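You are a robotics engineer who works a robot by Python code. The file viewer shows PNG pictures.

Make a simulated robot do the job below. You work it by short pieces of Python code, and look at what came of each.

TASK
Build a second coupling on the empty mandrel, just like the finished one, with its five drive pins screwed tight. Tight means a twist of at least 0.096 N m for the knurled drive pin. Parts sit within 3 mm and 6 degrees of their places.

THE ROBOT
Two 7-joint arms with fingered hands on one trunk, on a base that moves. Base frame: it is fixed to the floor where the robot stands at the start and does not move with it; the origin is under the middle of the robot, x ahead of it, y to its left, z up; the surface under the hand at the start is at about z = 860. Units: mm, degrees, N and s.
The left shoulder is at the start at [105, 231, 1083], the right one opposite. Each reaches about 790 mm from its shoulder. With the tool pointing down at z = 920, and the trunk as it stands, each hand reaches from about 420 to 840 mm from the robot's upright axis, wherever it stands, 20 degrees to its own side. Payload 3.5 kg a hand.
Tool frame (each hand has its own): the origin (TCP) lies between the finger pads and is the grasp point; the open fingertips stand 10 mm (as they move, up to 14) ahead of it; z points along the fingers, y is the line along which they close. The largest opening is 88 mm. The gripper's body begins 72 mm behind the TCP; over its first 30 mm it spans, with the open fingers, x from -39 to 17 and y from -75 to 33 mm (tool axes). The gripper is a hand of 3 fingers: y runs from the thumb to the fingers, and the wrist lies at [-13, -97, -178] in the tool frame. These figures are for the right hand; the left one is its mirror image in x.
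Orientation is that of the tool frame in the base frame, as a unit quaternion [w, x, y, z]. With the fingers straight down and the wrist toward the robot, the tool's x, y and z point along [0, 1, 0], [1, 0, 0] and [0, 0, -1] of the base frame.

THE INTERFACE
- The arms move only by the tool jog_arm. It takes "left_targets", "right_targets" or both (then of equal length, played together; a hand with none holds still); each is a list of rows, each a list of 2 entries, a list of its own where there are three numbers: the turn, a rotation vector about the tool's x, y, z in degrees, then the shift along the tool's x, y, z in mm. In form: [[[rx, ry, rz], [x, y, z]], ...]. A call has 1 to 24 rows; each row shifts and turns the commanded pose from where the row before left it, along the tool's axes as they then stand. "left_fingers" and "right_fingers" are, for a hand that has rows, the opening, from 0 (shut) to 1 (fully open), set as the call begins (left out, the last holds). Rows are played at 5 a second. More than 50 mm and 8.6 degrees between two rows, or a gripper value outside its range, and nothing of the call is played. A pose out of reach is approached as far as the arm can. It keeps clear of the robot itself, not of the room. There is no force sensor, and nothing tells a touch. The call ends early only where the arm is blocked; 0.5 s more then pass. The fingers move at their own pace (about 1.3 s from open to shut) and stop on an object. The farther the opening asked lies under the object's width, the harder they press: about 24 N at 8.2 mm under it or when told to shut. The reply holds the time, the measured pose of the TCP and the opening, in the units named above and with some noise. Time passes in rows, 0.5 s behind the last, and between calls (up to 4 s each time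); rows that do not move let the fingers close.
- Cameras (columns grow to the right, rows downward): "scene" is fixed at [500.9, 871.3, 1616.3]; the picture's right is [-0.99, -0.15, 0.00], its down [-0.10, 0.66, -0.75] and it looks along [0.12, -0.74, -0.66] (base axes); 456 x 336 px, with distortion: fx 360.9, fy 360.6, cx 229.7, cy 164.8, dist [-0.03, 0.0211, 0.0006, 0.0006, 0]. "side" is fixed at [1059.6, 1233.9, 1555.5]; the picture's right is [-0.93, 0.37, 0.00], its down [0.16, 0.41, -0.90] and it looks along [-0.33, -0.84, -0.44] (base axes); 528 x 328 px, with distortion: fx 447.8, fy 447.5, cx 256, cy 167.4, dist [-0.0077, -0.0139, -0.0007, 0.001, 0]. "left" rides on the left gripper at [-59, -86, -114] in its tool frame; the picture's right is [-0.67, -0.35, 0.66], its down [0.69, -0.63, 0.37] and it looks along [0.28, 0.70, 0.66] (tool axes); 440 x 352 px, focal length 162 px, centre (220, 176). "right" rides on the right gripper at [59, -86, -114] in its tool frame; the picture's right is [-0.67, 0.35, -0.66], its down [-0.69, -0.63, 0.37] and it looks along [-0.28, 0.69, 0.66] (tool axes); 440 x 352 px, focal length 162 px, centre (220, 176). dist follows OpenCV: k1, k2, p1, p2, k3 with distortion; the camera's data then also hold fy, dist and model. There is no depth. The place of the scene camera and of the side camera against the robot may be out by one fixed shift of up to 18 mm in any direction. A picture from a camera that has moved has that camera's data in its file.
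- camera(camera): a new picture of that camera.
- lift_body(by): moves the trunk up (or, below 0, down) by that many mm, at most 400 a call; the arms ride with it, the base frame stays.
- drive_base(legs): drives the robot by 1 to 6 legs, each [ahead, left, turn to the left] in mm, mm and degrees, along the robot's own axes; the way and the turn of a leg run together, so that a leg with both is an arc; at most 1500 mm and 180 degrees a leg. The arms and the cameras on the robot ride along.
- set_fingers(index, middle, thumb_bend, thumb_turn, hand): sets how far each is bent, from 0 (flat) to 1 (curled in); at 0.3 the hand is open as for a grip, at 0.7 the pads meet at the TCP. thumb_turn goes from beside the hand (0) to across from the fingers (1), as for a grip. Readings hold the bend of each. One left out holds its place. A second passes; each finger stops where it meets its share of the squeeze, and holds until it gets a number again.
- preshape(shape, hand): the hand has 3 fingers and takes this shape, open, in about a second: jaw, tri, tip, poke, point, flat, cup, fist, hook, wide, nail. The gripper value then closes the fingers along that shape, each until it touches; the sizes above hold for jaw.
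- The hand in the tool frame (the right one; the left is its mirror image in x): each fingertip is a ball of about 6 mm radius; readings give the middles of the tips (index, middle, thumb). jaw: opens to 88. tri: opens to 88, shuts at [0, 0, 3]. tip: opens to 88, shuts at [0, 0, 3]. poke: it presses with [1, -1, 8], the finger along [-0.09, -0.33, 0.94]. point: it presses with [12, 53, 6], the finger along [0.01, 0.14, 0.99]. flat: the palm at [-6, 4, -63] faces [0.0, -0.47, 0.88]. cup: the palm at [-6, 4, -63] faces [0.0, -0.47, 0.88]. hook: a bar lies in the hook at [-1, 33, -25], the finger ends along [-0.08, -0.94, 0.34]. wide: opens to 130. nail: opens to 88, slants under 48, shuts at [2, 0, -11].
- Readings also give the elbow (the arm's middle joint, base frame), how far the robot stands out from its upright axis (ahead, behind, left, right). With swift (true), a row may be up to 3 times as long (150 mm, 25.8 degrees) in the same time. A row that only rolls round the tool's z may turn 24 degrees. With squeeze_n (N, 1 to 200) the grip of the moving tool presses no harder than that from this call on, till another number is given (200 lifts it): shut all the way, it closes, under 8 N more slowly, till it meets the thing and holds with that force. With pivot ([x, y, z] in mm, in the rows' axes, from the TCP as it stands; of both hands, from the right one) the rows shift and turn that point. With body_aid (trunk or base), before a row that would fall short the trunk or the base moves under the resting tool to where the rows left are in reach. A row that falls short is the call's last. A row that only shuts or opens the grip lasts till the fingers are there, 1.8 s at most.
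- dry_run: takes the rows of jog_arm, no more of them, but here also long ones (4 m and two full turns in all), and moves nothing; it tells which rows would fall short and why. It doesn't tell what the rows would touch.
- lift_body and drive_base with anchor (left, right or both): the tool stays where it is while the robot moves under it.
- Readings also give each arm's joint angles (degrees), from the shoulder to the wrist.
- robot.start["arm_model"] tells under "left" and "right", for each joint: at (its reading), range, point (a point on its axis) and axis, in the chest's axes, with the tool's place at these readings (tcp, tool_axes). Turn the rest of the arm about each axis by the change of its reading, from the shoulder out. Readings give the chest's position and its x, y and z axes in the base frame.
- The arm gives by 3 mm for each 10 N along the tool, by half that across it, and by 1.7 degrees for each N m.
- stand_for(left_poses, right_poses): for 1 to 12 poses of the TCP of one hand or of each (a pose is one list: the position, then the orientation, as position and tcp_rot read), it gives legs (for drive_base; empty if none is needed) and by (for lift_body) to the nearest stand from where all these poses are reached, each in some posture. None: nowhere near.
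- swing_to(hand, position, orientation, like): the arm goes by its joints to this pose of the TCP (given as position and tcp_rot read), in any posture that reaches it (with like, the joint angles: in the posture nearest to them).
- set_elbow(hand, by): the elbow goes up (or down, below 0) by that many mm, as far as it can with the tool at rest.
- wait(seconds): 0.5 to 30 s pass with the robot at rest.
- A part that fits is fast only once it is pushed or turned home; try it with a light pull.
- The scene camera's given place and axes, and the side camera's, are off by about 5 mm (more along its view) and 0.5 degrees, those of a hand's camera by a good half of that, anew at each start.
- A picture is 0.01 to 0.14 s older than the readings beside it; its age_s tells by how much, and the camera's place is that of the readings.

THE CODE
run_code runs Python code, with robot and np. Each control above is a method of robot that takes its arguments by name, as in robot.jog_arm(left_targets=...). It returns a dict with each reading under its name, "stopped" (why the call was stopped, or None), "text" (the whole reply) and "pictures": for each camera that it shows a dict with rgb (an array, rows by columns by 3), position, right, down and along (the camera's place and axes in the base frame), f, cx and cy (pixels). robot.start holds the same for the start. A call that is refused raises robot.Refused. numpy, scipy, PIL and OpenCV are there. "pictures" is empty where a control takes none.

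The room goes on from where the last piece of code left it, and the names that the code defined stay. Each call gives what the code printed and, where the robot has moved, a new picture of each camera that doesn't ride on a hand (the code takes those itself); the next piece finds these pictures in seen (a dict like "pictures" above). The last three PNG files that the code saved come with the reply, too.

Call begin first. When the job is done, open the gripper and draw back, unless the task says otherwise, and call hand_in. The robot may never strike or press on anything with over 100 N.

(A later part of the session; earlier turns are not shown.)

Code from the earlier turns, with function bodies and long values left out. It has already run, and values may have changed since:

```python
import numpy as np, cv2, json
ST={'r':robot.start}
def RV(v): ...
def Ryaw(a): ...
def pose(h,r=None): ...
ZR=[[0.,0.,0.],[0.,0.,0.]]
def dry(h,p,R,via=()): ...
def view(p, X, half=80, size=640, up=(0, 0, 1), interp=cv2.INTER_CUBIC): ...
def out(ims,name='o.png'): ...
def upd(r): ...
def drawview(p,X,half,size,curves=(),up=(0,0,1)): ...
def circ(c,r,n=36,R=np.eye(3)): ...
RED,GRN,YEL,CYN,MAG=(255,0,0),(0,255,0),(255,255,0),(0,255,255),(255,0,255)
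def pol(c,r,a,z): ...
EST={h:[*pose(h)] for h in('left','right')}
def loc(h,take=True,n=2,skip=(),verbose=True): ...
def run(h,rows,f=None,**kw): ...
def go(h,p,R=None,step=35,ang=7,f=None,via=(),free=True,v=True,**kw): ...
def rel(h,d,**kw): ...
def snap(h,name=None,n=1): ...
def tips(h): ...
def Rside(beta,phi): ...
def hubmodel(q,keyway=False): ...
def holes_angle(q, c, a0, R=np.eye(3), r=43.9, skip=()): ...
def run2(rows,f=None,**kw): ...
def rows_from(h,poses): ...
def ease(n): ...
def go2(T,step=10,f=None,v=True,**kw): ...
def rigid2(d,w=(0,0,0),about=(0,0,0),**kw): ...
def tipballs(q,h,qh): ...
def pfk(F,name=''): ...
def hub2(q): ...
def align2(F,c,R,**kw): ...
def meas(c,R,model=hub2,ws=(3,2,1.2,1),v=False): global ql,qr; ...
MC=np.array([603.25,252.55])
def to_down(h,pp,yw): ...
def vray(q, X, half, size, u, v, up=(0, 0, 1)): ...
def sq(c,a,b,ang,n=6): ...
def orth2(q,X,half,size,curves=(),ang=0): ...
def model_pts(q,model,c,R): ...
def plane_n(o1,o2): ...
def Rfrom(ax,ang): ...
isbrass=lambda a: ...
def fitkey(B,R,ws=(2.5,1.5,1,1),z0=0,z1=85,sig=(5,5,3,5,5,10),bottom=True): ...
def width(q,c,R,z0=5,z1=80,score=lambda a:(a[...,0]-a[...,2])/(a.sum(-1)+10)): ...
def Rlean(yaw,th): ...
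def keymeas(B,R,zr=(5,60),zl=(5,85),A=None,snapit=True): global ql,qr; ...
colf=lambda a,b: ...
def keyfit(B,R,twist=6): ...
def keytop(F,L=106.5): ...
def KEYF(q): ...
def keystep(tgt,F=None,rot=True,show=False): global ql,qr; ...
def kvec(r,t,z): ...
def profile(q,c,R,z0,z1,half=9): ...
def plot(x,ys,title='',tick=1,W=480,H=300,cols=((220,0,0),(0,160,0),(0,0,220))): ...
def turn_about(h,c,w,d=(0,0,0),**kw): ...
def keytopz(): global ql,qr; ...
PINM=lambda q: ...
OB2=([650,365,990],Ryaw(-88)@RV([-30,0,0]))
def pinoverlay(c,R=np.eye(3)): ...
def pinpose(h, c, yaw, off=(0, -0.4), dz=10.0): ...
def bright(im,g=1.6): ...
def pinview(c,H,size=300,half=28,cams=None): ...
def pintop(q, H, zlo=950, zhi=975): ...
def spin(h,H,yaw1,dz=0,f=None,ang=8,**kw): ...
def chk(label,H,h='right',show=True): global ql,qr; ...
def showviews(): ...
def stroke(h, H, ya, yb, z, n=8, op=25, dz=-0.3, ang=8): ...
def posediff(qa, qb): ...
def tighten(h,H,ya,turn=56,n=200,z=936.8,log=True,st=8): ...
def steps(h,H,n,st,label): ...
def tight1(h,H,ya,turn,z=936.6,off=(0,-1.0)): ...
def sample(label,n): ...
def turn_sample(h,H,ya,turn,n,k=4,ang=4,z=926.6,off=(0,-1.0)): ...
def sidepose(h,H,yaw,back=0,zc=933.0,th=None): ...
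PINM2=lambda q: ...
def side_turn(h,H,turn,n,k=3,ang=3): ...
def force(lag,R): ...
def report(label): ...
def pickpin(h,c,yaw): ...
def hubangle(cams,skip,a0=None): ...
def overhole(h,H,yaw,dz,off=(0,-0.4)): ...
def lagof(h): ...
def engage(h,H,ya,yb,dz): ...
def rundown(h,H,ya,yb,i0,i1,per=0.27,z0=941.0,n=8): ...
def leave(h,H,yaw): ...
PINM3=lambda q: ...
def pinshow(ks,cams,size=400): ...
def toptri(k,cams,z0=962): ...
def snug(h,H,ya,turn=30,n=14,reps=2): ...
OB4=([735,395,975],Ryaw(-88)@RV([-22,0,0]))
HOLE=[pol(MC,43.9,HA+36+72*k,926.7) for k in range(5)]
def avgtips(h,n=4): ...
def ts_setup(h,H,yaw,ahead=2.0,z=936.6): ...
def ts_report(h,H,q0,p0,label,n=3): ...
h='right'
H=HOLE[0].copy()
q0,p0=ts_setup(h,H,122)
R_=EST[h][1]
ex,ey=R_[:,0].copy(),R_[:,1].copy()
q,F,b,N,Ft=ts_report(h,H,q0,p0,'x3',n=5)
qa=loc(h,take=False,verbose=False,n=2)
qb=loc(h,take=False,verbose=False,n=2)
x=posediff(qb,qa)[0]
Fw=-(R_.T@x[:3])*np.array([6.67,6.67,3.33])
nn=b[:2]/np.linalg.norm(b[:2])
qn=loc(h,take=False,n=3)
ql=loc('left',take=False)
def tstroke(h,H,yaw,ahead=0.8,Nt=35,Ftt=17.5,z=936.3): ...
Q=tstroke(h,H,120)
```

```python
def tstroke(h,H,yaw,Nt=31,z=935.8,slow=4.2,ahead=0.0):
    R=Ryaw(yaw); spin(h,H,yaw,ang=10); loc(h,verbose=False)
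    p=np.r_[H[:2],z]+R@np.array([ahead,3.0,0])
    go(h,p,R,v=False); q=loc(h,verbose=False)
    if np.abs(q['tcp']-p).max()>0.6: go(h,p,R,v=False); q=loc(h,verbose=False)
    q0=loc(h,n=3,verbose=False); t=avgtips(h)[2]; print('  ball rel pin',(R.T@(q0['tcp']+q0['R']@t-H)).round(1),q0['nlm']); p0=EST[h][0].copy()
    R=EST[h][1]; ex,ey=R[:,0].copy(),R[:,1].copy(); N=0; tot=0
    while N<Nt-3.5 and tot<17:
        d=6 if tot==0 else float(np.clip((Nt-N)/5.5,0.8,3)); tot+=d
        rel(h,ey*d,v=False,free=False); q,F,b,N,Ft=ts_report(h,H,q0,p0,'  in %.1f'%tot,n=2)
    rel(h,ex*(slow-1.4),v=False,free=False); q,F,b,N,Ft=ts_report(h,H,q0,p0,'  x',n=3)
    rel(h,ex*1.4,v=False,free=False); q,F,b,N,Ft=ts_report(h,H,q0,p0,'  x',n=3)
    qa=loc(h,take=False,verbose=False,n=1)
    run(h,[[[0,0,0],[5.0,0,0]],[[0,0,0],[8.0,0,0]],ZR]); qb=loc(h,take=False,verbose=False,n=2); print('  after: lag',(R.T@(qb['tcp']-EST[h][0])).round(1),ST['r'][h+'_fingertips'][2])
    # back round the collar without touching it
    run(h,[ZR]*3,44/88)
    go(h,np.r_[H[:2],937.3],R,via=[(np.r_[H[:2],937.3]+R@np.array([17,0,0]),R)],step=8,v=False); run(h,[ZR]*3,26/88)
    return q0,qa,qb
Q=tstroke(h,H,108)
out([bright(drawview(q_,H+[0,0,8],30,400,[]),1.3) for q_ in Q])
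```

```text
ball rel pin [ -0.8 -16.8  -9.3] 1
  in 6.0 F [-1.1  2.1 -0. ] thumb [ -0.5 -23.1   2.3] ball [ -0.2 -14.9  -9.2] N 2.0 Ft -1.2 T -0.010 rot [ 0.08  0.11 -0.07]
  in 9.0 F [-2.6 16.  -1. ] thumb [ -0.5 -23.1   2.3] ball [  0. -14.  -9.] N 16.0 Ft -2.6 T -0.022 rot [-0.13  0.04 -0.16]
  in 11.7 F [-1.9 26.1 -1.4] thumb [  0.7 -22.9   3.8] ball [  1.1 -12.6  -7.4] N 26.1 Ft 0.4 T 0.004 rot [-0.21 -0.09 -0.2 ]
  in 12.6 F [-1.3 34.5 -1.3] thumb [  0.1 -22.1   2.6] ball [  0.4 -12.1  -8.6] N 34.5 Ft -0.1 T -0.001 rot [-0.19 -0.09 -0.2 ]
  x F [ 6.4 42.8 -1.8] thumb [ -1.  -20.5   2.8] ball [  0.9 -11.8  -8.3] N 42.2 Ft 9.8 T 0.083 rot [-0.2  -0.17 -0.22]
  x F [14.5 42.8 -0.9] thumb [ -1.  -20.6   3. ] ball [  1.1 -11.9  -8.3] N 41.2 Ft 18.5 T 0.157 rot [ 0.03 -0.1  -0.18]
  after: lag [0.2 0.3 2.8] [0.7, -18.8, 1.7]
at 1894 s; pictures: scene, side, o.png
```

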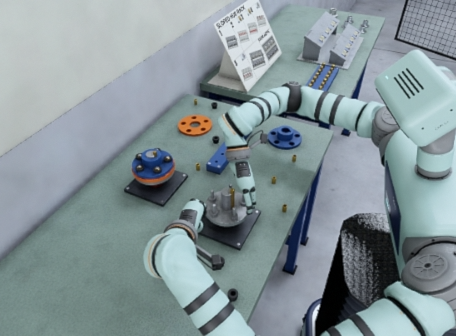

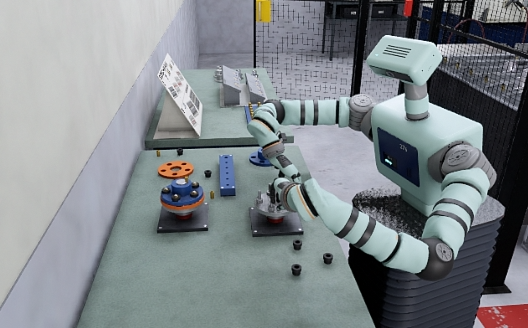

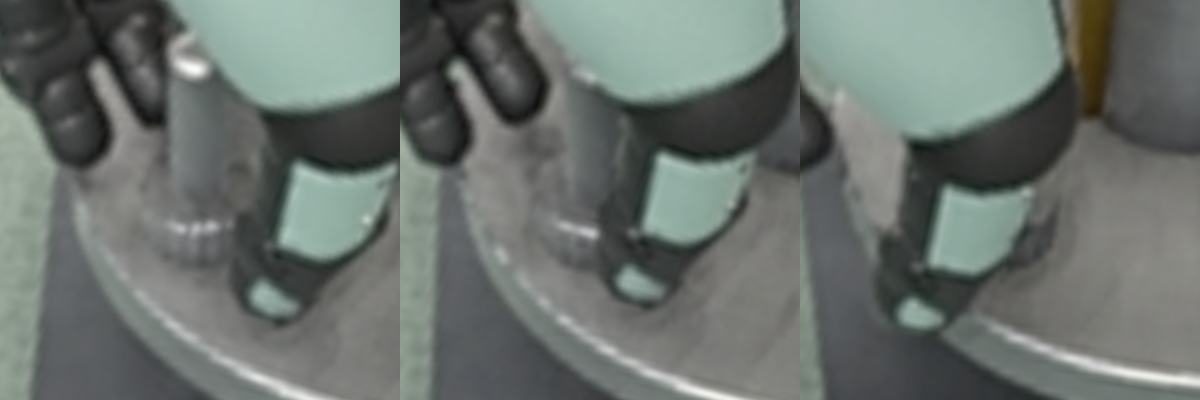

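```python
rel('right',[0,0,78],step=12,v=False)
go('left',*OB4,v=False)
def overpin(h,H,yaw):
    R=Ryaw(yaw)
    go(h,np.r_[H[:2],1015],R,f=26/88,v=False); loc(h,verbose=False)
    go(h,np.r_[H[:2],965],R,v=False,step=15); loc(h,verbose=False)
    go(h,np.r_[H[:2],941],R,v=False,step=8); q=loc(h); print(ST['r'][h+'_joint angles'])
H=HOLE[4].copy(); overpin('right',H,45)
Q=tstroke('right',H,45,z=936.3)
out([bright(drawview(q_,H+[0,0,8],30,400,[]),1.3) for q_ in Q])
```

```text
loc right M3 M4 F2 d [ 0.95  0.51 -0.96] res 0.17 sd [0.15 0.15 0.3 ] tcp [578.64 287.85 940.41] -EST [ 0.63 -0.62 -0.59]
[108.9, 50.5, -78.0, 113.4, 92.7, -69.0, 68.6]
  ball rel pin [  0.5 -17.8  -6.4] 3
  in 6.0 F [-2.   2.7 -1.9] thumb [  0.4 -21.4   3. ] ball [  1.3 -13.2  -6.3] N 2.9 Ft -1.8 T -0.015 rot [-0.03  0.04 -0.03]
  in 9.0 F [ 0.8 10.4 -0.9] thumb [ -0.1 -22.4   2.9] ball [  0.3 -12.3  -6.8] N 10.4 Ft 1.1 T 0.009 rot [-0.    0.07 -0.02]
  in 12.0 F [ 0.  19.5 -1.2] thumb [ -0.6 -22.4   3.1] ball [ -0.1 -10.7  -6.5] N 19.5 Ft -0.1 T -0.001 rot [ 0.01  0.13 -0.06]
  in 14.1 F [ 0.3 31.1 -1. ] thumb [ -0.4 -22.2   2.9] ball [  0.1 -10.2  -6.8] N 31.1 Ft 0.5 T 0.004 rot [ 0.01  0.18 -0.05]
  x F [ 6.2 36.8 -1.5] thumb [ -1.5 -21.    3.2] ball [ 0.9 -9.8 -6.3] N 36.0 Ft 9.6 T 0.082 rot [-0.03  0.18 -0.03]
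  x F [ 9.6 39.1 -1.5] thumb [ -0.6 -20.8   3.1] ball [ 2.7 -9.9 -6.4] N 35.2 Ft 19.4 T 0.165 rot [-0.07  0.16 -0.01]
  after: lag [-0.4 -0.4  0.3] [0.0, -17.9, 3.1]
at 1917 s; pictures: scene, side, o.png
```

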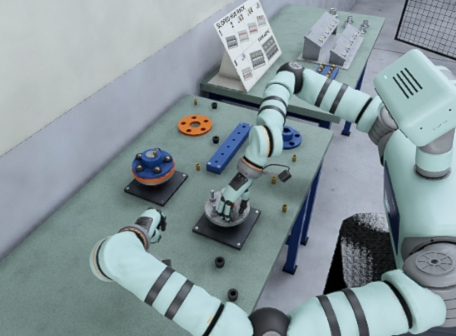

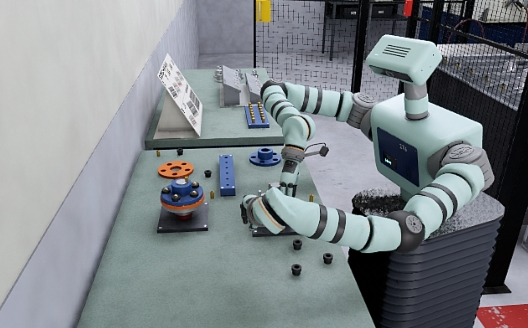

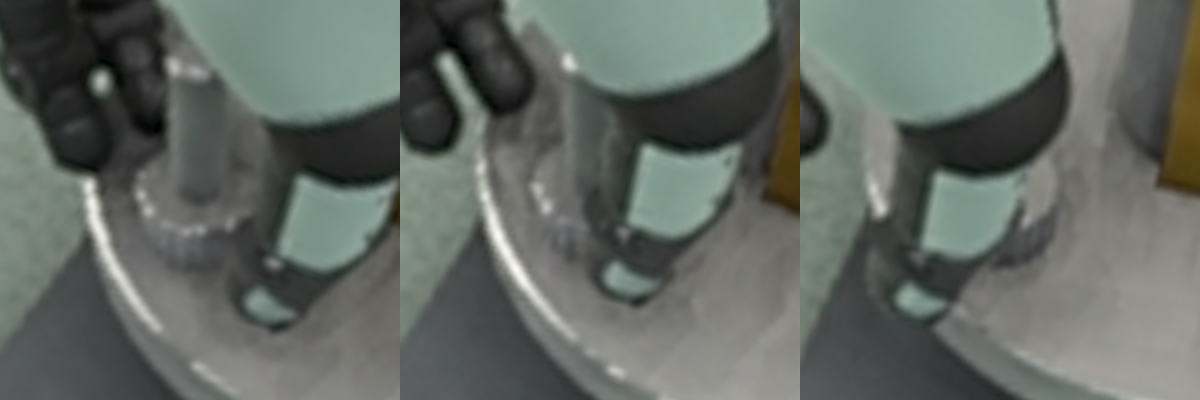

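```python
Q=tstroke('right',H,45,z=936.3,Nt=30)
ims=[[bright(drawview(q_,H+[0,0,8],30,330,[]),1.3) for q_ in Q]]
rel('right',[0,0,78],step=12,v=False)
H=HOLE[3].copy(); overpin('right',H,-22)
Q=tstroke('right',H,-22,z=936.3,Nt=30)
ims.append([bright(drawview(q_,H+[0,0,8],30,330,[]),1.3) for q_ in Q]); out(ims)
```

```text
ball rel pin [ -0.1 -16.6  -7.7] 3
  in 6.0 F [0.5 1.  0.3] thumb [  0.1 -21.8   2.8] ball [ -0.  -12.7  -6.9] N 1.0 Ft 0.5 T 0.004 rot [ 0.54 -0.35 -0.02]
  in 9.0 F [ 1.5 10.8  0.4] thumb [ -0.2 -22.2   3.2] ball [ -0.5 -11.6  -6.6] N 10.9 Ft 1.1 T 0.009 rot [ 0.5  -0.31  0.01]
  in 12.0 F [ 2.9 23.   0.6] thumb [ -0.1 -23.9   3.5] ball [ -0.6 -12.1  -6.3] N 23.1 Ft 1.8 T 0.015 rot [ 0.52 -0.27 -0.  ]
  in 13.2 F [ 1.6 30.7  0.7] thumb [ -0.2 -23.    3.1] ball [ -0.5 -11.2  -6.7] N 30.7 Ft 0.3 T 0.003 rot [ 0.52 -0.22 -0.02]
  x F [ 6.8 35.1 -0.6] thumb [ -1.3 -21.2   3.2] ball [  0.4 -10.   -6.2] N 34.8 Ft 8.1 T 0.069 rot [ 0.45 -0.22 -0.01]
  x F [12.9 37.8 -0.7] thumb [ -1.1 -20.9   3.3] ball [  1.1 -10.1  -6.1] N 36.3 Ft 16.8 T 0.143 rot [ 0.4  -0.23  0.03]
  after: lag [-0.5  0.2  0.4] [-0.1, -19.1, 2.1]
  loc right M1 M3 M4 F1 K2 d [-1.61 -0.65 -1.21] res 0.17 sd [0.12 0.14 0.23] tcp [630.7  287.38 942.06] -EST [ 1.09 -0.27  1.06]
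[131.5, 31.6, -101.9, 94.9, 110.5, -93.6, 140.6]
  ball rel pin [ -0.4 -17.3  -6.8] 5
  in 6.0 F [-0.1  3.4  2.8] thumb [  0.8 -20.8   3.2] ball [  0.5 -12.9  -7.3] N 3.4 Ft 0.0 T 0.000 rot [0.25 0.15 0.24]
  in 9.0 F [-4.7  9.5  2.1] thumb [  0.2 -21.6   2.9] ball [  0.6 -11.6  -7.4] N 9.7 Ft -4.2 T -0.036 rot [0.28 0.15 0.26]
  in 12.0 F [-4.8 19.8  2.2] thumb [  0.2 -22.2   3. ] ball [  0.6 -10.7  -7.4] N 20.1 Ft -3.7 T -0.032 rot [0.29 0.24 0.33]
  in 13.8 F [-6.8 30.3  1.9] thumb [ -0.2 -21.8   3.1] ball [  0.4 -10.1  -7.2] N 30.5 Ft -5.7 T -0.049 rot [0.29 0.27 0.39]
  x F [-2.9 33.8  1.4] thumb [ -1.2 -20.4   2.8] ball [ 1.6 -9.3 -7.3] N 33.8 Ft 2.9 T 0.024 rot [0.27 0.29 0.39]
  x F [ 4.8 35.7  2.4] thumb [  3.3 -13.1   1.2] ball [ 6.5 -2.3 -9.1] N 7.2 Ft 35.3 T 0.300 rot [0.36 0.1  0.11]
  after: lag [ 0.  -0.4  0.3] [-1.6, -25.1, 2.7]
at 1957 s; pictures: scene, side, o.png
```

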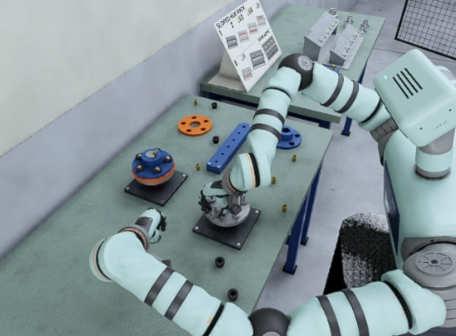

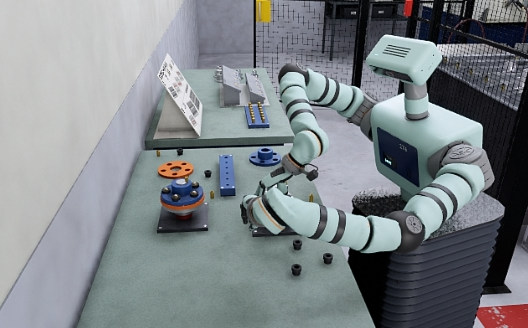

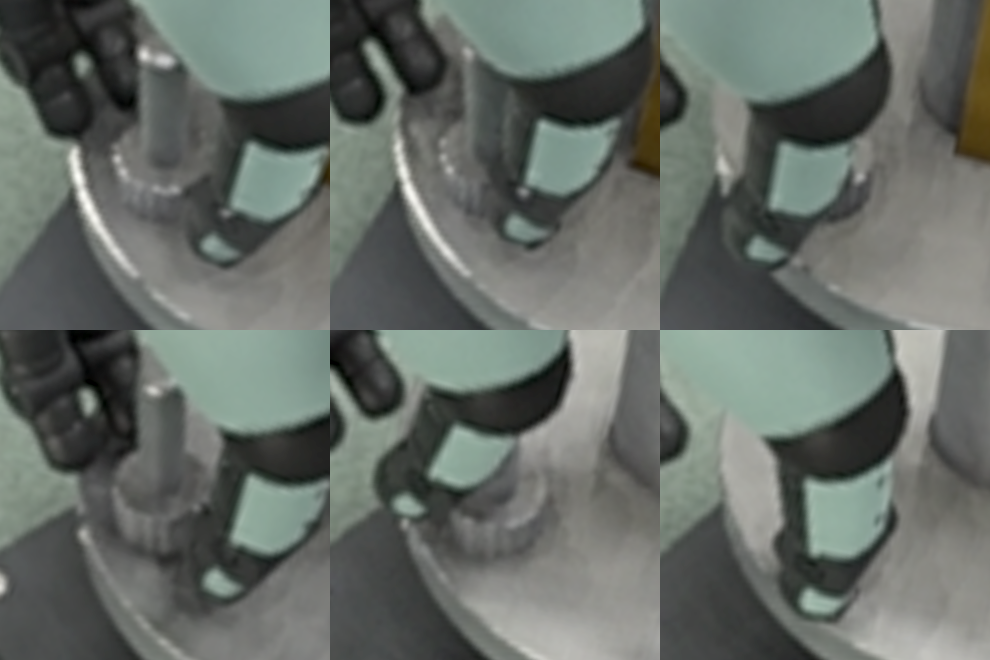

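```python
H=pol(MC,43.9,159.8+36+72*3,926.7)
Q=tstroke('right',H,-22,z=936.0,Nt=30,ahead=-0.8)
ims=[[bright(drawview(q_,H+[0,0,8],30,330,[]),1.3) for q_ in Q]]
Q=tstroke('right',H,-22,z=936.0,Nt=30,ahead=-0.6)
ims.append([bright(drawview(q_,H+[0,0,8],30,330,[]),1.3) for q_ in Q]); out(ims)
```

```text
ball rel pin [ -0.7 -17.7  -6.1] 5
  in 6.0 F [0.7 4.6 0.5] thumb [  0.5 -21.3   2.4] ball [ -0.  -13.2  -6.8] N 4.6 Ft 0.7 T 0.006 rot [-0.02  0.04  0.02]
  in 9.0 F [-0.4 14.4  1.1] thumb [  0.4 -22.9   2.7] ball [  0.  -13.2  -6.6] N 14.4 Ft -0.4 T -0.003 rot [0.01 0.06 0.03]
  in 11.8 F [-2.1 26.8  2. ] thumb [  0.  -22.8   3. ] ball [ -0.1 -12.2  -6.7] N 26.8 Ft -2.3 T -0.020 rot [0.03 0.13 0.1 ]
  x F [ 3.8 30.4  1.8] thumb [ -1.  -21.3   3.2] ball [  0.8 -11.2  -6.4] N 30.1 Ft 5.9 T 0.050 rot [-0.02  0.17  0.11]
  x F [12.1 35.   1.1] thumb [ -0.2 -20.7   3.1] ball [  1.7 -11.3  -6.3] N 32.8 Ft 17.2 T 0.146 rot [-0.05  0.17  0.23]
  after: lag [-0.3  0.3  0.3] [0.5, -18.3, 3.1]
  ball rel pin [ -0.7 -15.8  -6.9] 5
  in 6.0 F [-3.9 10.3 -0.7] thumb [ -0.7 -21.9   3.2] ball [ -1.  -13.9  -5.7] N 10.0 Ft -4.6 T -0.039 rot [-0.04  0.01 -0.06]
  in 9.0 F [-3.4 17.6  1.5] thumb [ -0.1 -22.1   2.9] ball [ -0.5 -12.2  -6.6] N 17.5 Ft -4.1 T -0.035 rot [-0.03  0.06 -0.03]
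  in 11.3 F [-3.9 28.8  0.9] thumb [ -0.1 -22.4   2.7] ball [ -0.4 -11.9  -6.7] N 28.6 Ft -4.9 T -0.042 rot [-0.02  0.14  0.05]
  x F [ 2.5 32.7  1.1] thumb [ -1.7 -21.3   3.3] ball [ -0.2 -11.3  -6.1] N 32.7 Ft 2.0 T 0.017 rot [-0.06  0.16  0.06]
  x F [ 9.8 37.4  0.2] thumb [ -1.3 -20.8   3.1] ball [  0.5 -11.5  -6.1] N 36.9 Ft 11.3 T 0.096 rot [-0.07  0.19  0.15]
  after: lag [-0.  -0.6 -0.8] [1.3, -18.4, 3.3]
at 1986 s; pictures: scene, side, o.png
```

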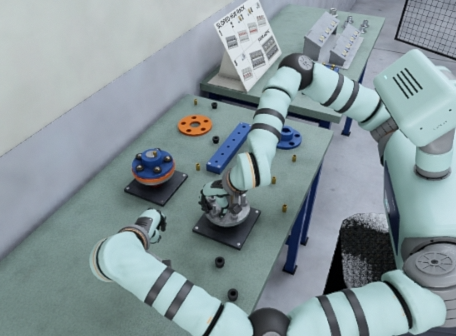

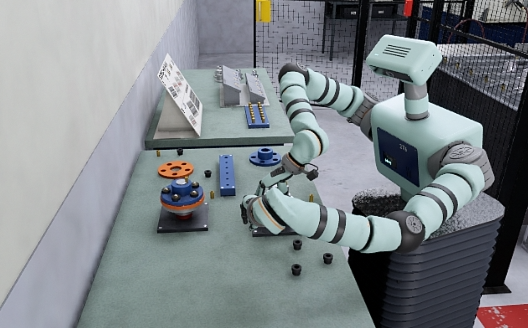

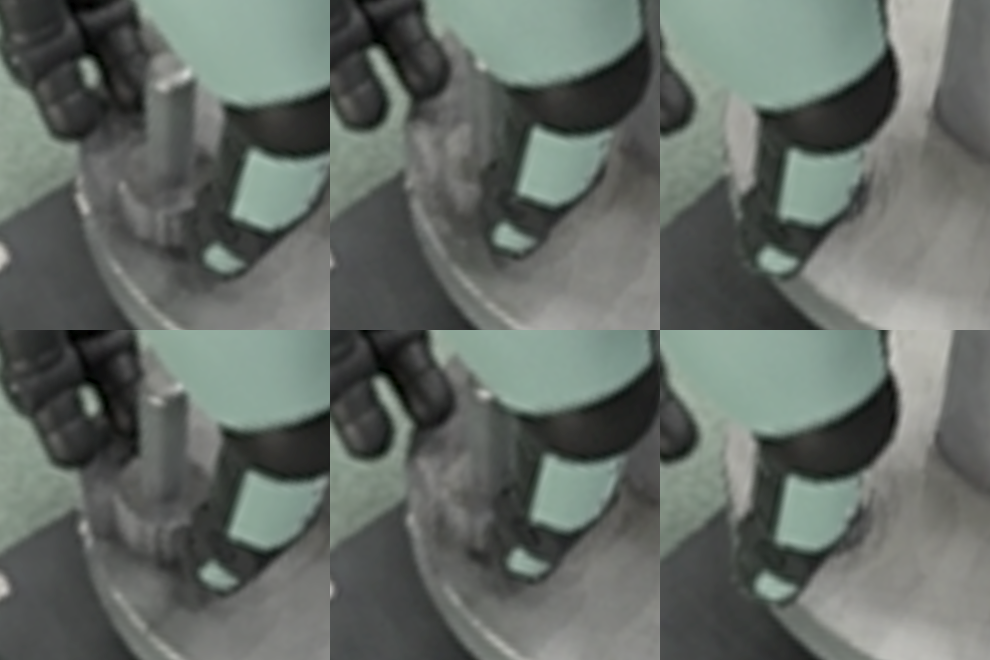

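```python
rel('right',[0,0,80],step=12,v=False)
go('right',[600,50,1020],Ryaw(30),via=[([620,150,1030],Ryaw(10))],v=False); loc('right')
HA=159.8; HOLE=[pol(MC,43.9,HA+36+72*k,926.7) for k in range(5)]
H=HOLE[2].copy()
print(dry('left',np.r_[HOLE[1][:2],937],Ryaw(-145),via=[(np.array([700,330,1020.]),Ryaw(-90)),(np.r_[H[:2],1015],Ryaw(-95)),(np.r_[H[:2],937],Ryaw(-95)),(np.r_[H[:2],1015],Ryaw(-95)),(np.r_[HOLE[1][:2],1015],Ryaw(-145))]))
go('left',[700,330,1025],Ryaw(-90),v=False)
overpin('left',H,-95)
Q=tstroke('left',H,-95,z=936.0,Nt=30,ahead=-0.4)
ims=[[bright(drawview(q_,H+[0,0,8],30,330,[]),1.3) for q_ in Q]]; out(ims)
```

```text
loc right M2 M3 M4 F1 K1 K2 d [-0.63  1.08 -0.81] res 0.11 sd [0.27 0.25 0.3 ] tcp [ 598.8    49.47 1019.93] -EST [-0.82 -0.07 -0.04]
every row is in reach
left fingertips at the last pose, as now bent (base frame): [[590.0, 209.0, 933.0], [598.0, 197.0, 933.0], [612.0, 216.0, 933.0]]
  loc left M1 M4 F1 d [-1.33  0.25 -1.03] res 0.06 sd [0.14 0.11 0.24] tcp [644.06 237.43 941.22] -EST [-0.39  0.04  0.22]
[90.5, 30.4, -46.0, 73.8, 124.8, -96.7, -7.3]
  ball rel pin [ -1.1 -16.2  -7.7] 3
  in 6.0 F [-1.1  6.7 -0.8] thumb [  0.3 -21.4   2.5] ball [ -0.3 -13.6  -7.2] N 6.7 Ft -1.2 T -0.010 rot [-0.22 -0.03  0.02]
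  in 9.0 F [ 1.1 17.   1.7] thumb [  0.3 -22.6   3.3] ball [ -0.6 -13.3  -7.2] N 17.1 Ft 0.3 T 0.003 rot [-0.18 -0.09  0.07]
  in 11.3 F [-3.2 27.7 -0.3] thumb [  0.  -22.6   3. ] ball [ -0.3 -12.6  -7. ] N 27.7 Ft -3.7 T -0.032 rot [-0.15 -0.08  0.11]
  x F [ 2.1 34.   0.7] thumb [ -0.8 -20.8   3.3] ball [  0.9 -11.7  -6.9] N 33.7 Ft 4.7 T 0.040 rot [-0.16 -0.02  0.14]
  x F [ 9.3 40.  -0.1] thumb [ -0.9 -20.    1.9] ball [  1.1 -11.8  -8. ] N 38.9 Ft 12.9 T 0.110 rot [-0.2  -0.01  0.22]
  after: lag [ 0.2 -0.1  1.3] [2.6, -17.5, 2.3]
at 2012 s; pictures: scene, side, o.png
```

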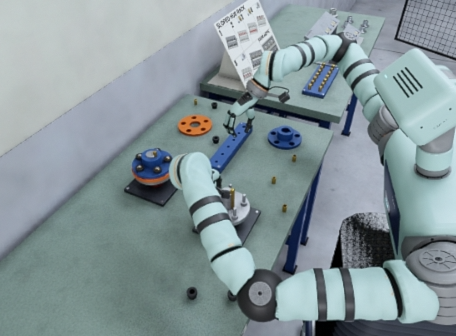

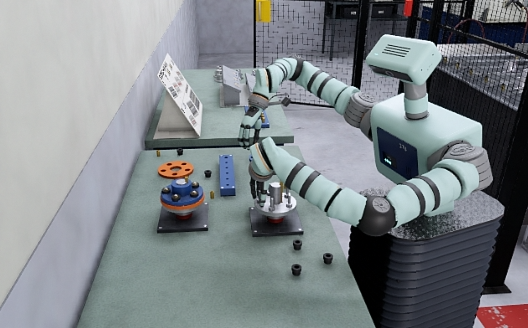

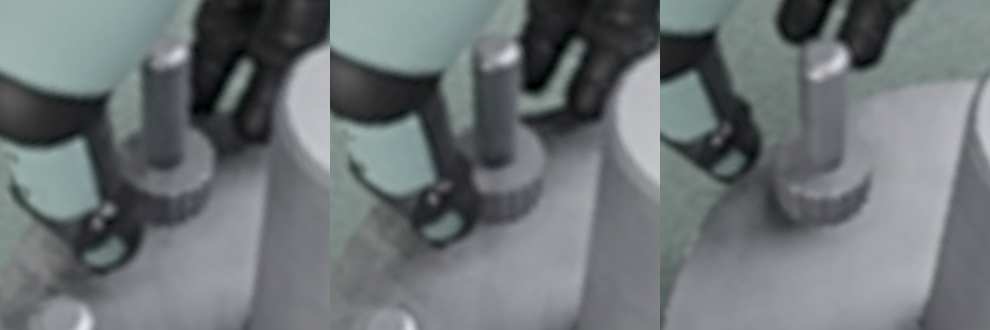

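```python
Q=tstroke('left',H,-95,z=935.8,Nt=31,ahead=0.4)
ims=[[bright(drawview(q_,H+[0,0,8],30,330,[]),1.3) for q_ in Q]]
rel('left',[0,0,80],step=12,v=False)
H=HOLE[1].copy(); overpin('left',H,-146)
ql=loc('left',take=False); qr=loc('right',take=False)
ims.append([bright(drawview(ql,H+[0,0,8],50,330,[]),1.3),bright(drawview(qr,H+[0,0,20],70,330,[]),1.3),bright(cv2.resize(ql['rgb'],(330,330)),1.3)])
out(ims)
```

```text
ball rel pin [  0.1 -20.6  -7.8] 3
  in 6.0 F [-1.3  1.2 -0.8] thumb [  0.3 -22.7   2.5] ball [  0.7 -13.8  -7.1] N 1.2 Ft -1.2 T -0.010 rot [-0.02  0.06 -0.05]
  in 9.0 F [-0.3 11.5 -0. ] thumb [ -0.3 -23.8   2.2] ball [ -0.  -13.4  -7.7] N 11.5 Ft -0.3 T -0.003 rot [ 0.05  0.01 -0.01]
  in 12.0 F [-0.7 20.2 -0.3] thumb [ -0.3 -24.7   2. ] ball [  0.  -12.6  -7.8] N 20.2 Ft -0.7 T -0.006 rot [ 0.05  0.   -0.01]
  in 14.0 F [-1.  21.  -0.4] thumb [ -0.3 -26.8   1.4] ball [  0.1 -12.9  -8.4] N 21.0 Ft -0.9 T -0.008 rot [ 0.1  -0.02 -0.01]
  in 15.8 F [-2.5 22.4 -0.8] thumb [  0.4 -28.    3. ] ball [  1.  -12.5  -6.7] N 22.5 Ft -0.8 T -0.006 rot [ 0.17 -0.05  0.02]
  in 17.3 F [ 0.1 23.  -1.1] thumb [ -0.3 -29.3   2.8] ball [ -0.1 -12.3  -6.9] N 23.0 Ft -0.1 T -0.001 rot [ 0.29 -0.09  0.04]
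  x F [ 2.2 22.7 -0.9] thumb [ -2.3 -29.3   2.8] ball [  0.3 -12.3  -6.9] N 22.7 Ft 2.8 T 0.024 rot [ 0.28 -0.01  0.1 ]
  x F [ 5.7 22.3 -0.6] thumb [ -2.3 -29.3   2.8] ball [  1.2 -12.2  -7. ] N 21.6 Ft 7.8 T 0.067 rot [0.25 0.   0.12]
  after: lag [0.1 0.7 1.1] [-0.6, -17.6, 1.0]
  loc left M1 M4 K1 K2 d [-1.14  0.77 -0.63] res 0.17 sd [0.13 0.12 0.24] tcp [602.44 208.86 940.49] -EST [ 0.87  0.18 -0.51]
[96.2, 11.6, -36.6, 50.2, 152.6, -143.2, -27.2]
  loc left M1 M4 K1 K2 d [-1.14  0.77 -0.63] res 0.18 sd [0.13 0.12 0.24] tcp [602.44 208.86 940.48] -EST [ 0.03  0.   -0.05]
  loc right M2 M3 F1 K1 K2 d [-0.62 -0.32 -0.81] res 0.12 sd [0.27 0.26 0.31] tcp [ 599.35   49.2  1019.52] -EST [ 0.45 -0.28 -0.42]
at 2043 s; pictures: scene, side, o.png
```

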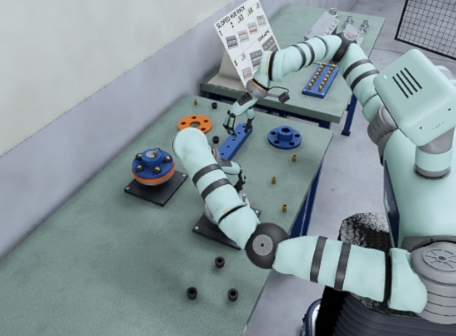

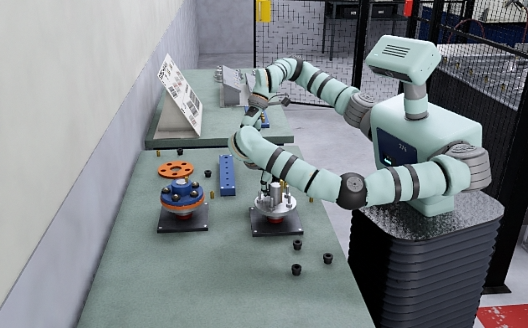

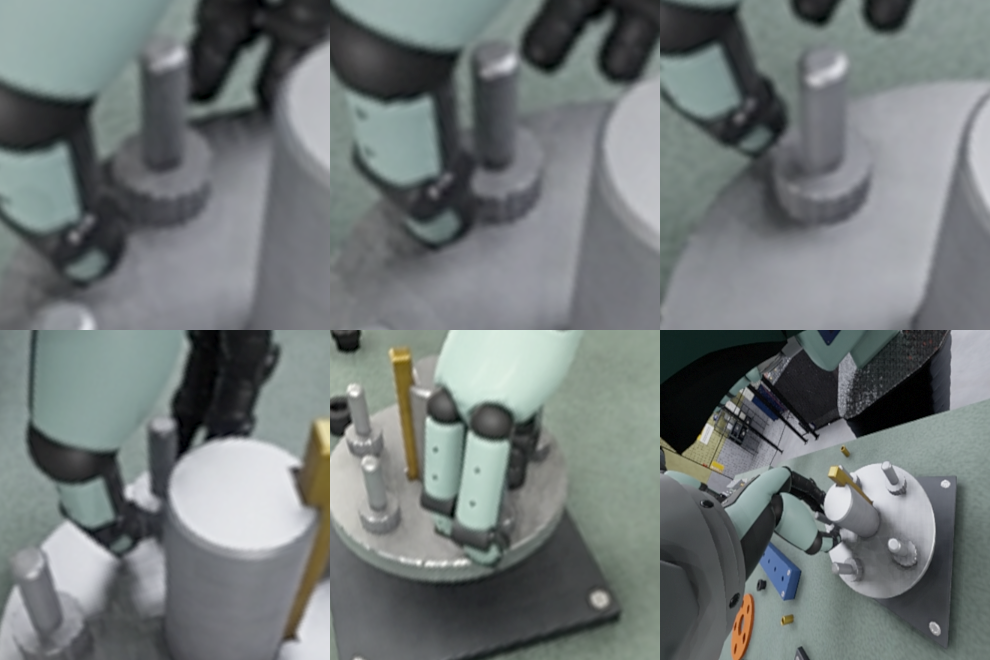

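```python
run(h:='left',[ZR]*5,26/88); tips('left')
Q=tstroke('left',H,-146,z=936.0,Nt=30,ahead=0.0)
ims=[[bright(drawview(q_,H+[0,0,8],30,330,[]),1.3) for q_ in Q]]; out(ims); print(ST['r']['left_joint angles'])
```

```text
left tri 27.3 [0.58, 0.58, 0.57, 1.0] [[-6.7, 18.8, 3.7], [7.2, 19.4, 3.9], [0.1, -19.1, 2.7]]
  ball rel pin [ -0.  -16.5  -6.9] 3
  in 6.0 F [4.1 3.2 1.1] thumb [  0.  -21.7   2.8] ball [ -0.5 -13.3  -7.4] N 3.3 Ft 4.0 T 0.034 rot [ 0.12 -0.15  0.08]
  in 9.0 F [6.  8.8 1. ] thumb [ -0.4 -22.2   2.8] ball [ -1.3 -11.7  -7.5] N 9.4 Ft 5.0 T 0.042 rot [ 0.32 -0.3   0.15]
  in 12.0 F [ 8.6 26.2  0.2] thumb [  0.9 -22.1   2.9] ball [ -0.4 -11.2  -7.3] N 26.5 Ft 7.7 T 0.065 rot [ 0.4  -0.41  0.2 ]
  x F [10.9 34.   0.2] thumb [ -1.  -21.4   3.2] ball [  0.1 -11.6  -7. ] N 33.9 Ft 11.2 T 0.096 rot [ 0.45 -0.4   0.25]
  x F [19.4 41.6 -0.5] thumb [ -1.6 -19.9   3.1] ball [ -0.4 -11.3  -6.8] N 42.2 Ft 17.9 T 0.152 rot [ 0.47 -0.37  0.43]
  after: lag [-0.4  0.   0.6] [1.1, -15.7, 1.2]
[96.4, 12.3, -39.3, 50.5, 152.9, -140.8, -29.4]
at 2059 s; pictures: scene, side, o.png
```

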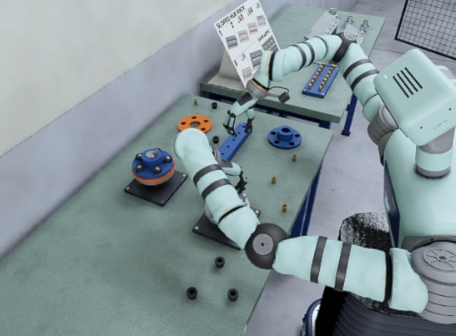

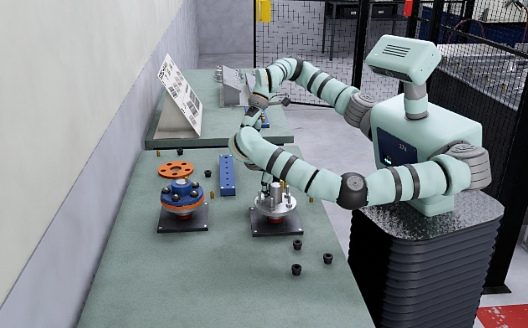

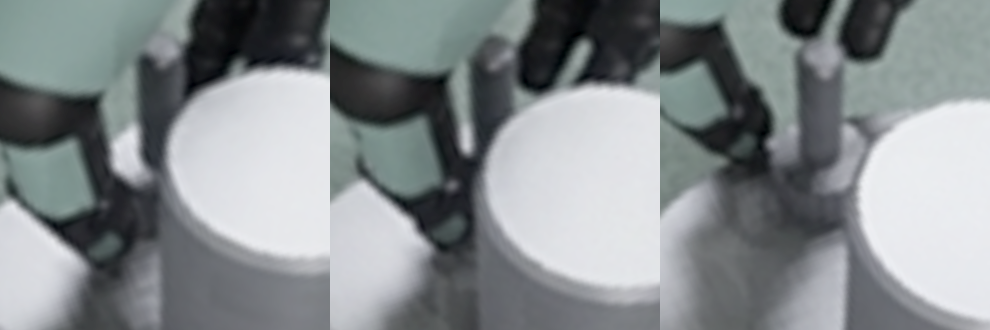

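```python
run('left',[ZR]*3,26/88)
rel('left',[0,0,80],step=12,v=False)
H=HOLE[2].copy(); overpin('left',H,-95); tips('left')
Q=tstroke('left',H,-95,z=935.8,Nt=30,ahead=0.4)
ims=[[bright(drawview(q_,H+[0,0,8],30,330,[]),1.3) for q_ in Q]]; out(ims)
```

```text
! left hand out of reach, approached as far as the arm can : row 7 (row 7: joint 5 at its end (1 is at the shoulder); short by 12.0 mm and 0.0 degrees)
Traceback (most recent call last):
  File "code160", line 2, in <module>
    rel('left',[0,0,80],step=12,v=False)
    ~~~^^^^^^^^^^^^^^^^^^^^^^^^^^^^^^^^^
  File "code26", line 69, in rel
    def rel(h,d,**kw): return go(h,EST[h][0]+np.array(d,float),None,**kw)
                              ~~^^^^^^^^^^^^^^^^^^^^^^^^^^^^^^^^^^^^^^^^^
  File "code26", line 64, in go
    r=run(h,rows,f,**kw); e,w=err(h,*EST[h])
  File "code26", line 51, in run
    sync(h); raise RuntimeError('move fell short at %s'%pose(h)[0])
             ^^^^^^^^^^^^^^^^^^^^^^^^^^^^^^^^^^^^^^^^^^^^^^^^^^^^^^
RuntimeError: move fell short at [ 603.   208.7 1004.5]
at 2061 s; pictures: scene, side
```

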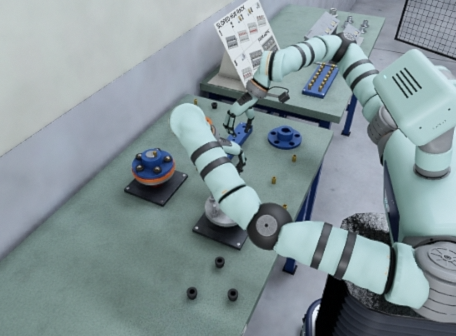

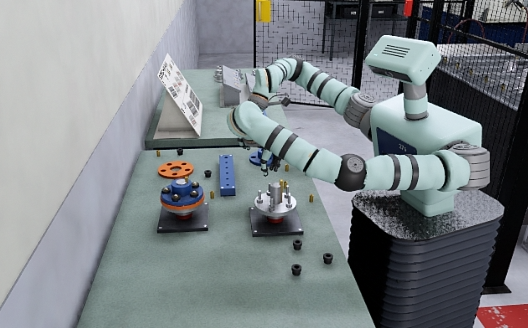

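```python
go('left',[615,212,1012],Ryaw(-120),v=False); print(ST['r']['left_joint angles'])
H=HOLE[2].copy(); overpin('left',H,-95); tips('left')
Q=tstroke('left',H,-95,z=935.8,Nt=30,ahead=0.4)
ims=[[bright(drawview(q_,H+[0,0,8],30,330,[]),1.3) for q_ in Q]]; out(ims)
```

```text
[97.9, 17.4, -30.5, 60.4, 141.4, -130.4, -7.3]
  loc left M1 M4 F1 d [-0.8  -0.42  1.12] res 0.12 sd [0.14 0.11 0.23] tcp [645.75 236.75 941.41] -EST [ 1.3  -0.64  0.41]
[84.2, 21.3, -28.8, 72.9, 117.5, -113.1, -0.6]
   left tri 27.3 [0.58, 0.58, 0.57, 1.0] [[-7.6, 19.3, 3.3], [6.1, 18.5, 3.3], [0.5, -19.9, 2.3]]
  ball rel pin [  0.5 -17.4  -7. ] 3
  in 6.0 F [-2.6  6.1  0.1] thumb [  0.2 -21.7   2.2] ball [  0.6 -14.1  -7.7] N 6.2 Ft -2.3 T -0.020 rot [0.23 0.03 0.03]
  in 9.0 F [-4.9 13.3  0.7] thumb [ -1.  -22.5   2.9] ball [ -0.2 -12.9  -7.2] N 13.2 Ft -5.1 T -0.044 rot [ 0.33  0.17 -0.23]
  in 12.0 F [-2.8 26.3 -0.1] thumb [  0.6 -24.1   3.1] ball [  1.1 -13.5  -6.8] N 26.4 Ft -0.7 T -0.006 rot [ 0.36  0.1  -0.17]
  in 12.8 F [-3.8 37.7  0.4] thumb [  0.  -21.9   3. ] ball [  0.7 -12.2  -7.1] N 37.8 Ft -1.6 T -0.014 rot [ 0.46  0.07 -0.16]
  x F [ 0.6 40.4 -0.1] thumb [ -0.8 -20.6   2.8] ball [  2.  -11.3  -7.1] N 39.7 Ft 7.5 T 0.064 rot [ 0.47  0.12 -0.1 ]
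  x F [ 4.4 44.4 -0.7] thumb [  0.6 -19.7   1.7] ball [  4.2 -11.   -8. ] N 40.0 Ft 19.9 T 0.169 rot [ 0.37  0.13 -0.05]
  after: lag [0.3 0.3 1.9] [0.2, -17.3, 2.0]
at 2082 s; pictures: scene, side, o.png
```

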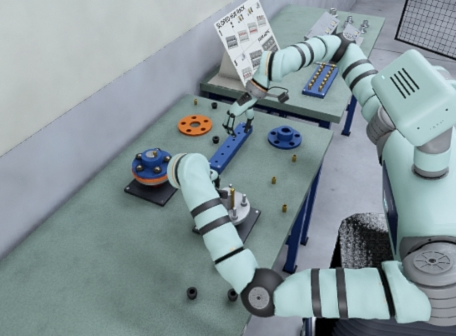

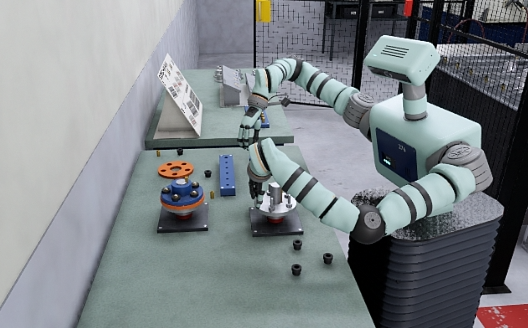

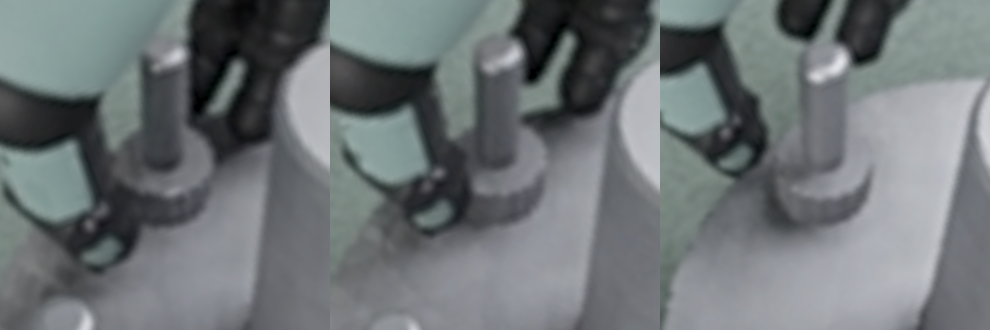

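```python
rel('left',[0,0,85],step=12,v=False)
SV=[]
go('left',*OB4,via=[([700,330,1025],Ryaw(-90))],v=False); SV.append(loc('left',n=4))
go('right',[600,140,1000],Ryaw(45),v=False); SV.append(loc('right',n=4))
go('left',[640,330,1010],Ryaw(-88)@RV([-15,0,0]),v=False); SV.append(loc('left',n=4))
go('right',[680,170,1000],Ryaw(75),v=False); SV.append(loc('right',n=4))
for k in range(5):
    X,e=toptri(k,SV); d=X[:2]-MC; print(k,X,e,round(np.linalg.norm(d),2),round((np.degrees(np.arctan2(d[1],d[0]))-36-72*k)%360,1))
out([[bright(view(q,np.r_[MC,955],70,480),1.3) for q in SV[:2]],[bright(view(q,np.r_[MC,955],70,480),1.3) for q in SV[2:]]])
```

```text
loc left M1 M4 F2 K1 K2 d [-0.71  1.92  0.2 ] res 0.17 sd [0.29 0.32 0.37] tcp [734.65 394.06 974.44] -EST [-0.45 -0.59 -0.56]
  loc right M2 M3 M4 K1 K2 d [ 0.37  0.57 -1.73] res 0.14 sd [0.22 0.22 0.24] tcp [600.86 141.29 999.75] -EST [ 0.54  1.01 -0.77]
  loc left M1 M3 M4 K2 d [-0.79  0.14 -0.93] res 0.11 sd [0.23 0.26 0.39] tcp [ 640.88  330.39 1008.37] -EST [ 0.36 -0.17 -0.72]
  loc right M2 M3 F2 K2 d [ 1.19  0.4  -0.3 ] res 0.14 sd [0.2  0.19 0.23] tcp [ 679.61  171.06 1000.25] -EST [-0.6   1.37 -0.38]
0 [560.68 240.35 962.58] [0.25, 0.65, 0.19, 0.36] 44.28 160.0
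1 [600.41 210.11 961.38] [4.91, 1.78, 3.1, 0.6] 42.53 158.2
2 [643.37 238.66 962.48] [0.46, 0.58, 0.51, 0.81] 42.45 160.9
3 [629.05 287.92 962.45] [0.4, 0.88, 0.4, 0.51] 43.78 161.9
4 [577.57 288.66 962.68] [0.44, 0.11, 0.63, 1.0] 44.32 161.4
at 2090 s; pictures: scene, side, o.png
```

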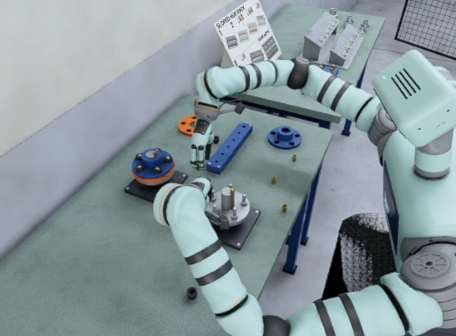

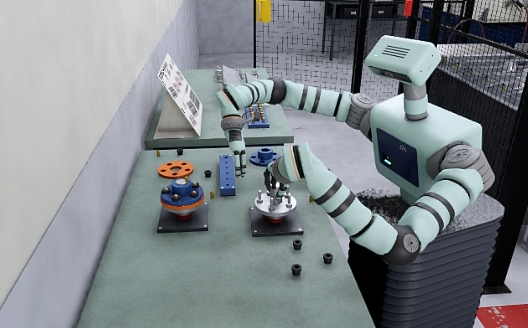

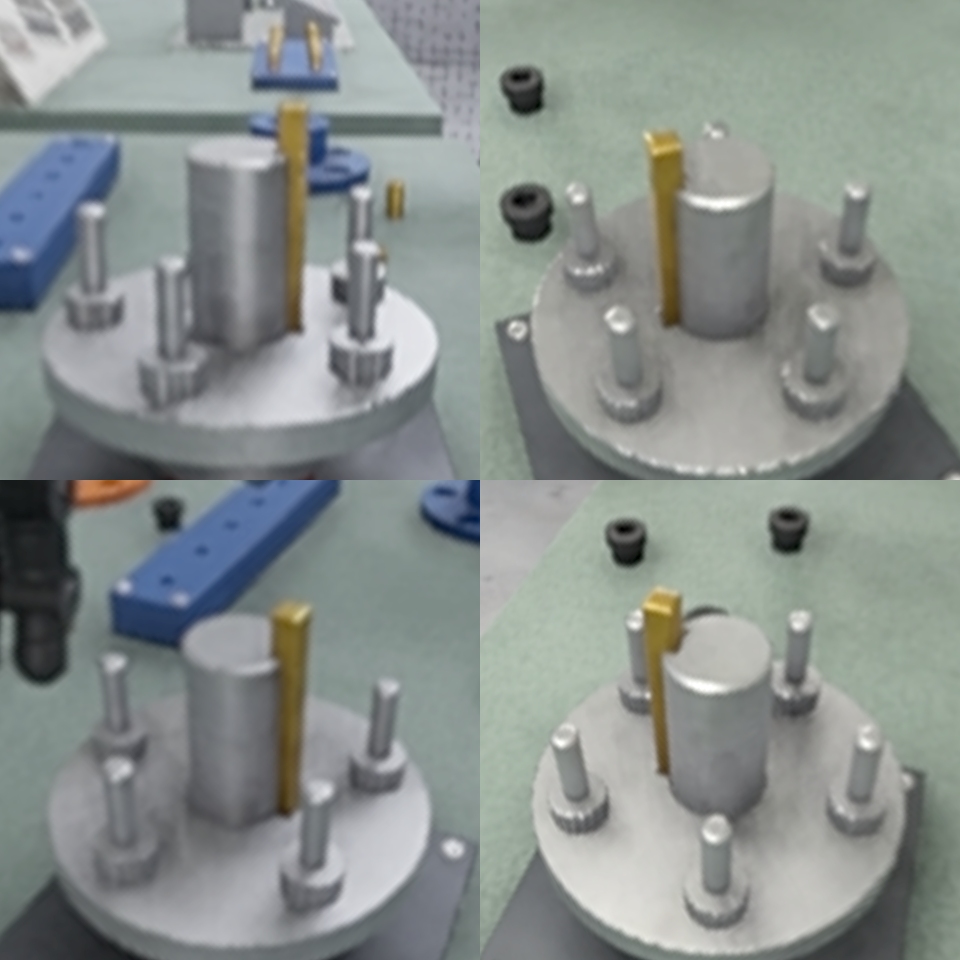

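```python
go('right',[660,150,1070],Ryaw(12),v=False)
go('left',[670,290,1060],Ryaw(-88)@RV([-40,0,0]),v=False)
ims=[]
for shp,f in (('wide',97/130),('wide',124/130),('tip',65/88)):
    upd(robot.preshape(shape=shp,hand='right')); run('right',[ZR]*5,f,squeeze_n=12); t=avgtips('right'); print(shp,ST['r']['right_gripper_width'],t.round(1).tolist())
    ql=loc('left',verbose=False,n=3,take=False); p,R=pose('right')
    ims.append(bright(drawview(ql,p+[0,0,30],85,440,[(p+t@R.T,RED)]),1.3))
out(ims)
```

```text
wide 98.8 [[4.1, 53.6, -0.2], [-8.9, 54.5, 1.4], [0.1, -54.9, -1.6]]
wide 125.2 [[4.8, 67.5, -10.2], [-8.4, 69.0, -8.8], [-0.9, -69.2, -10.6]]
tip 68.1 [[-0.3, 39.5, 4.5], [-7.4, -4.5, -38.8], [0.5, -38.9, 3.1]]
at 2106 s; pictures: scene, side, o.png
```

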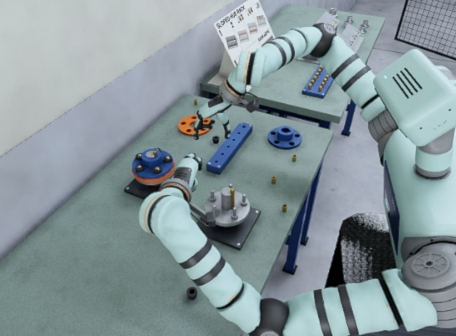

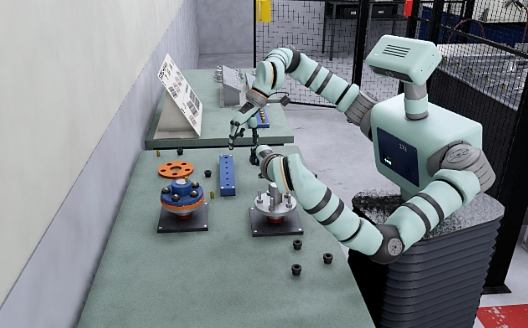

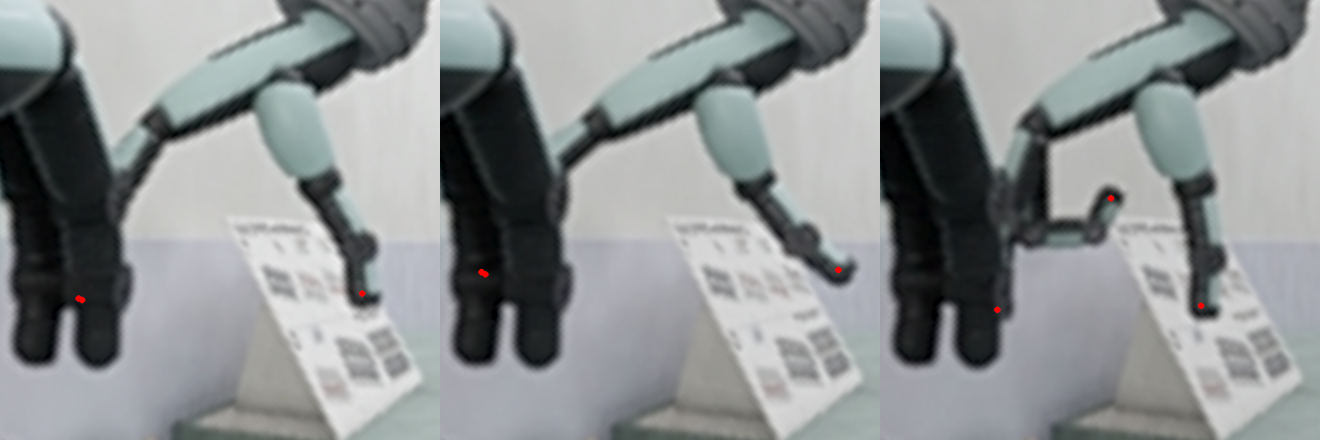

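```python
upd(robot.preshape(shape='wide',hand='right')); run('right',[ZR]*3,102/130)
go('left',*OB2,v=False)
OD=np.array([796.3,-177.3,870.])
for yw in (36,-36):
    p=pol(OD,13.65,yw,867); print(yw,dry('right',p,Ryaw(yw),via=[(np.array([700,0,1020.]),Ryaw(yw/2)),(p+[0,0,100],Ryaw(yw))]).split('\n')[0])
DV2=[]
for p,yw in (([730,-120,960],-36),([790,-170,930],-36),([800,-170,930],30)):
    if dry('right',np.array(p,float),Ryaw(yw)).startswith('every'):
        go('right',p,Ryaw(yw),v=False,via=[([700,0,1020],Ryaw(-10))] if not DV2 else []); DV2.append(loc('right',n=4)); print(ST['r']['right_joint angles'])
    else: print('skip',p,yw)
out([[bright(orth2(q,OD,85,400,[(circ(OD,62,72),CYN),(circ(OD,20,36),CYN)]+[(circ(pol(OD,44,72*k,870),9.25,16),CYN) for k in range(5)]),1.1) for q in DV2],[cv2.resize(q['rgb'],(400,320)) for q in DV2]])
```

```text
36 right hand would fall short: row 2, 3 (row 2: the arm is stretched; short by 25.0 mm and 2.0 degrees; the last pose is in reach with the trunk moved by -50.0 mm; with body_aid the robot looks for a place from which the rows are in reach)
-36 every row is in reach
  loc right K4 d [-0.36  0.51 -0.3 ] res 0.03 sd [0.31 0.54 0.61] tcp [ 731.19 -119.99  962.6 ] -EST [1.12 0.08 1.69]
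[117.2, 78.1, -103.4, 86.4, 97.6, -78.9, 96.2]
  loc right no landmarks; tcp [ 792.03 -170.29  929.33] -EST [ 1.85 -0.36 -0.67]
[107.7, 68.3, -99.9, 60.9, 99.4, -68.9, 77.6]
  loc right F2 d [ 0.63 -0.75 -0.88] res 0.03 sd [0.43 0.68 0.53] tcp [ 800.54 -170.92  927.76] -EST [ 0.54 -0.92 -2.24]
[96.3, 53.0, -65.0, 12.0, 137.0, -83.2, -28.8]
at 2117 s; pictures: scene, side, o.png
```

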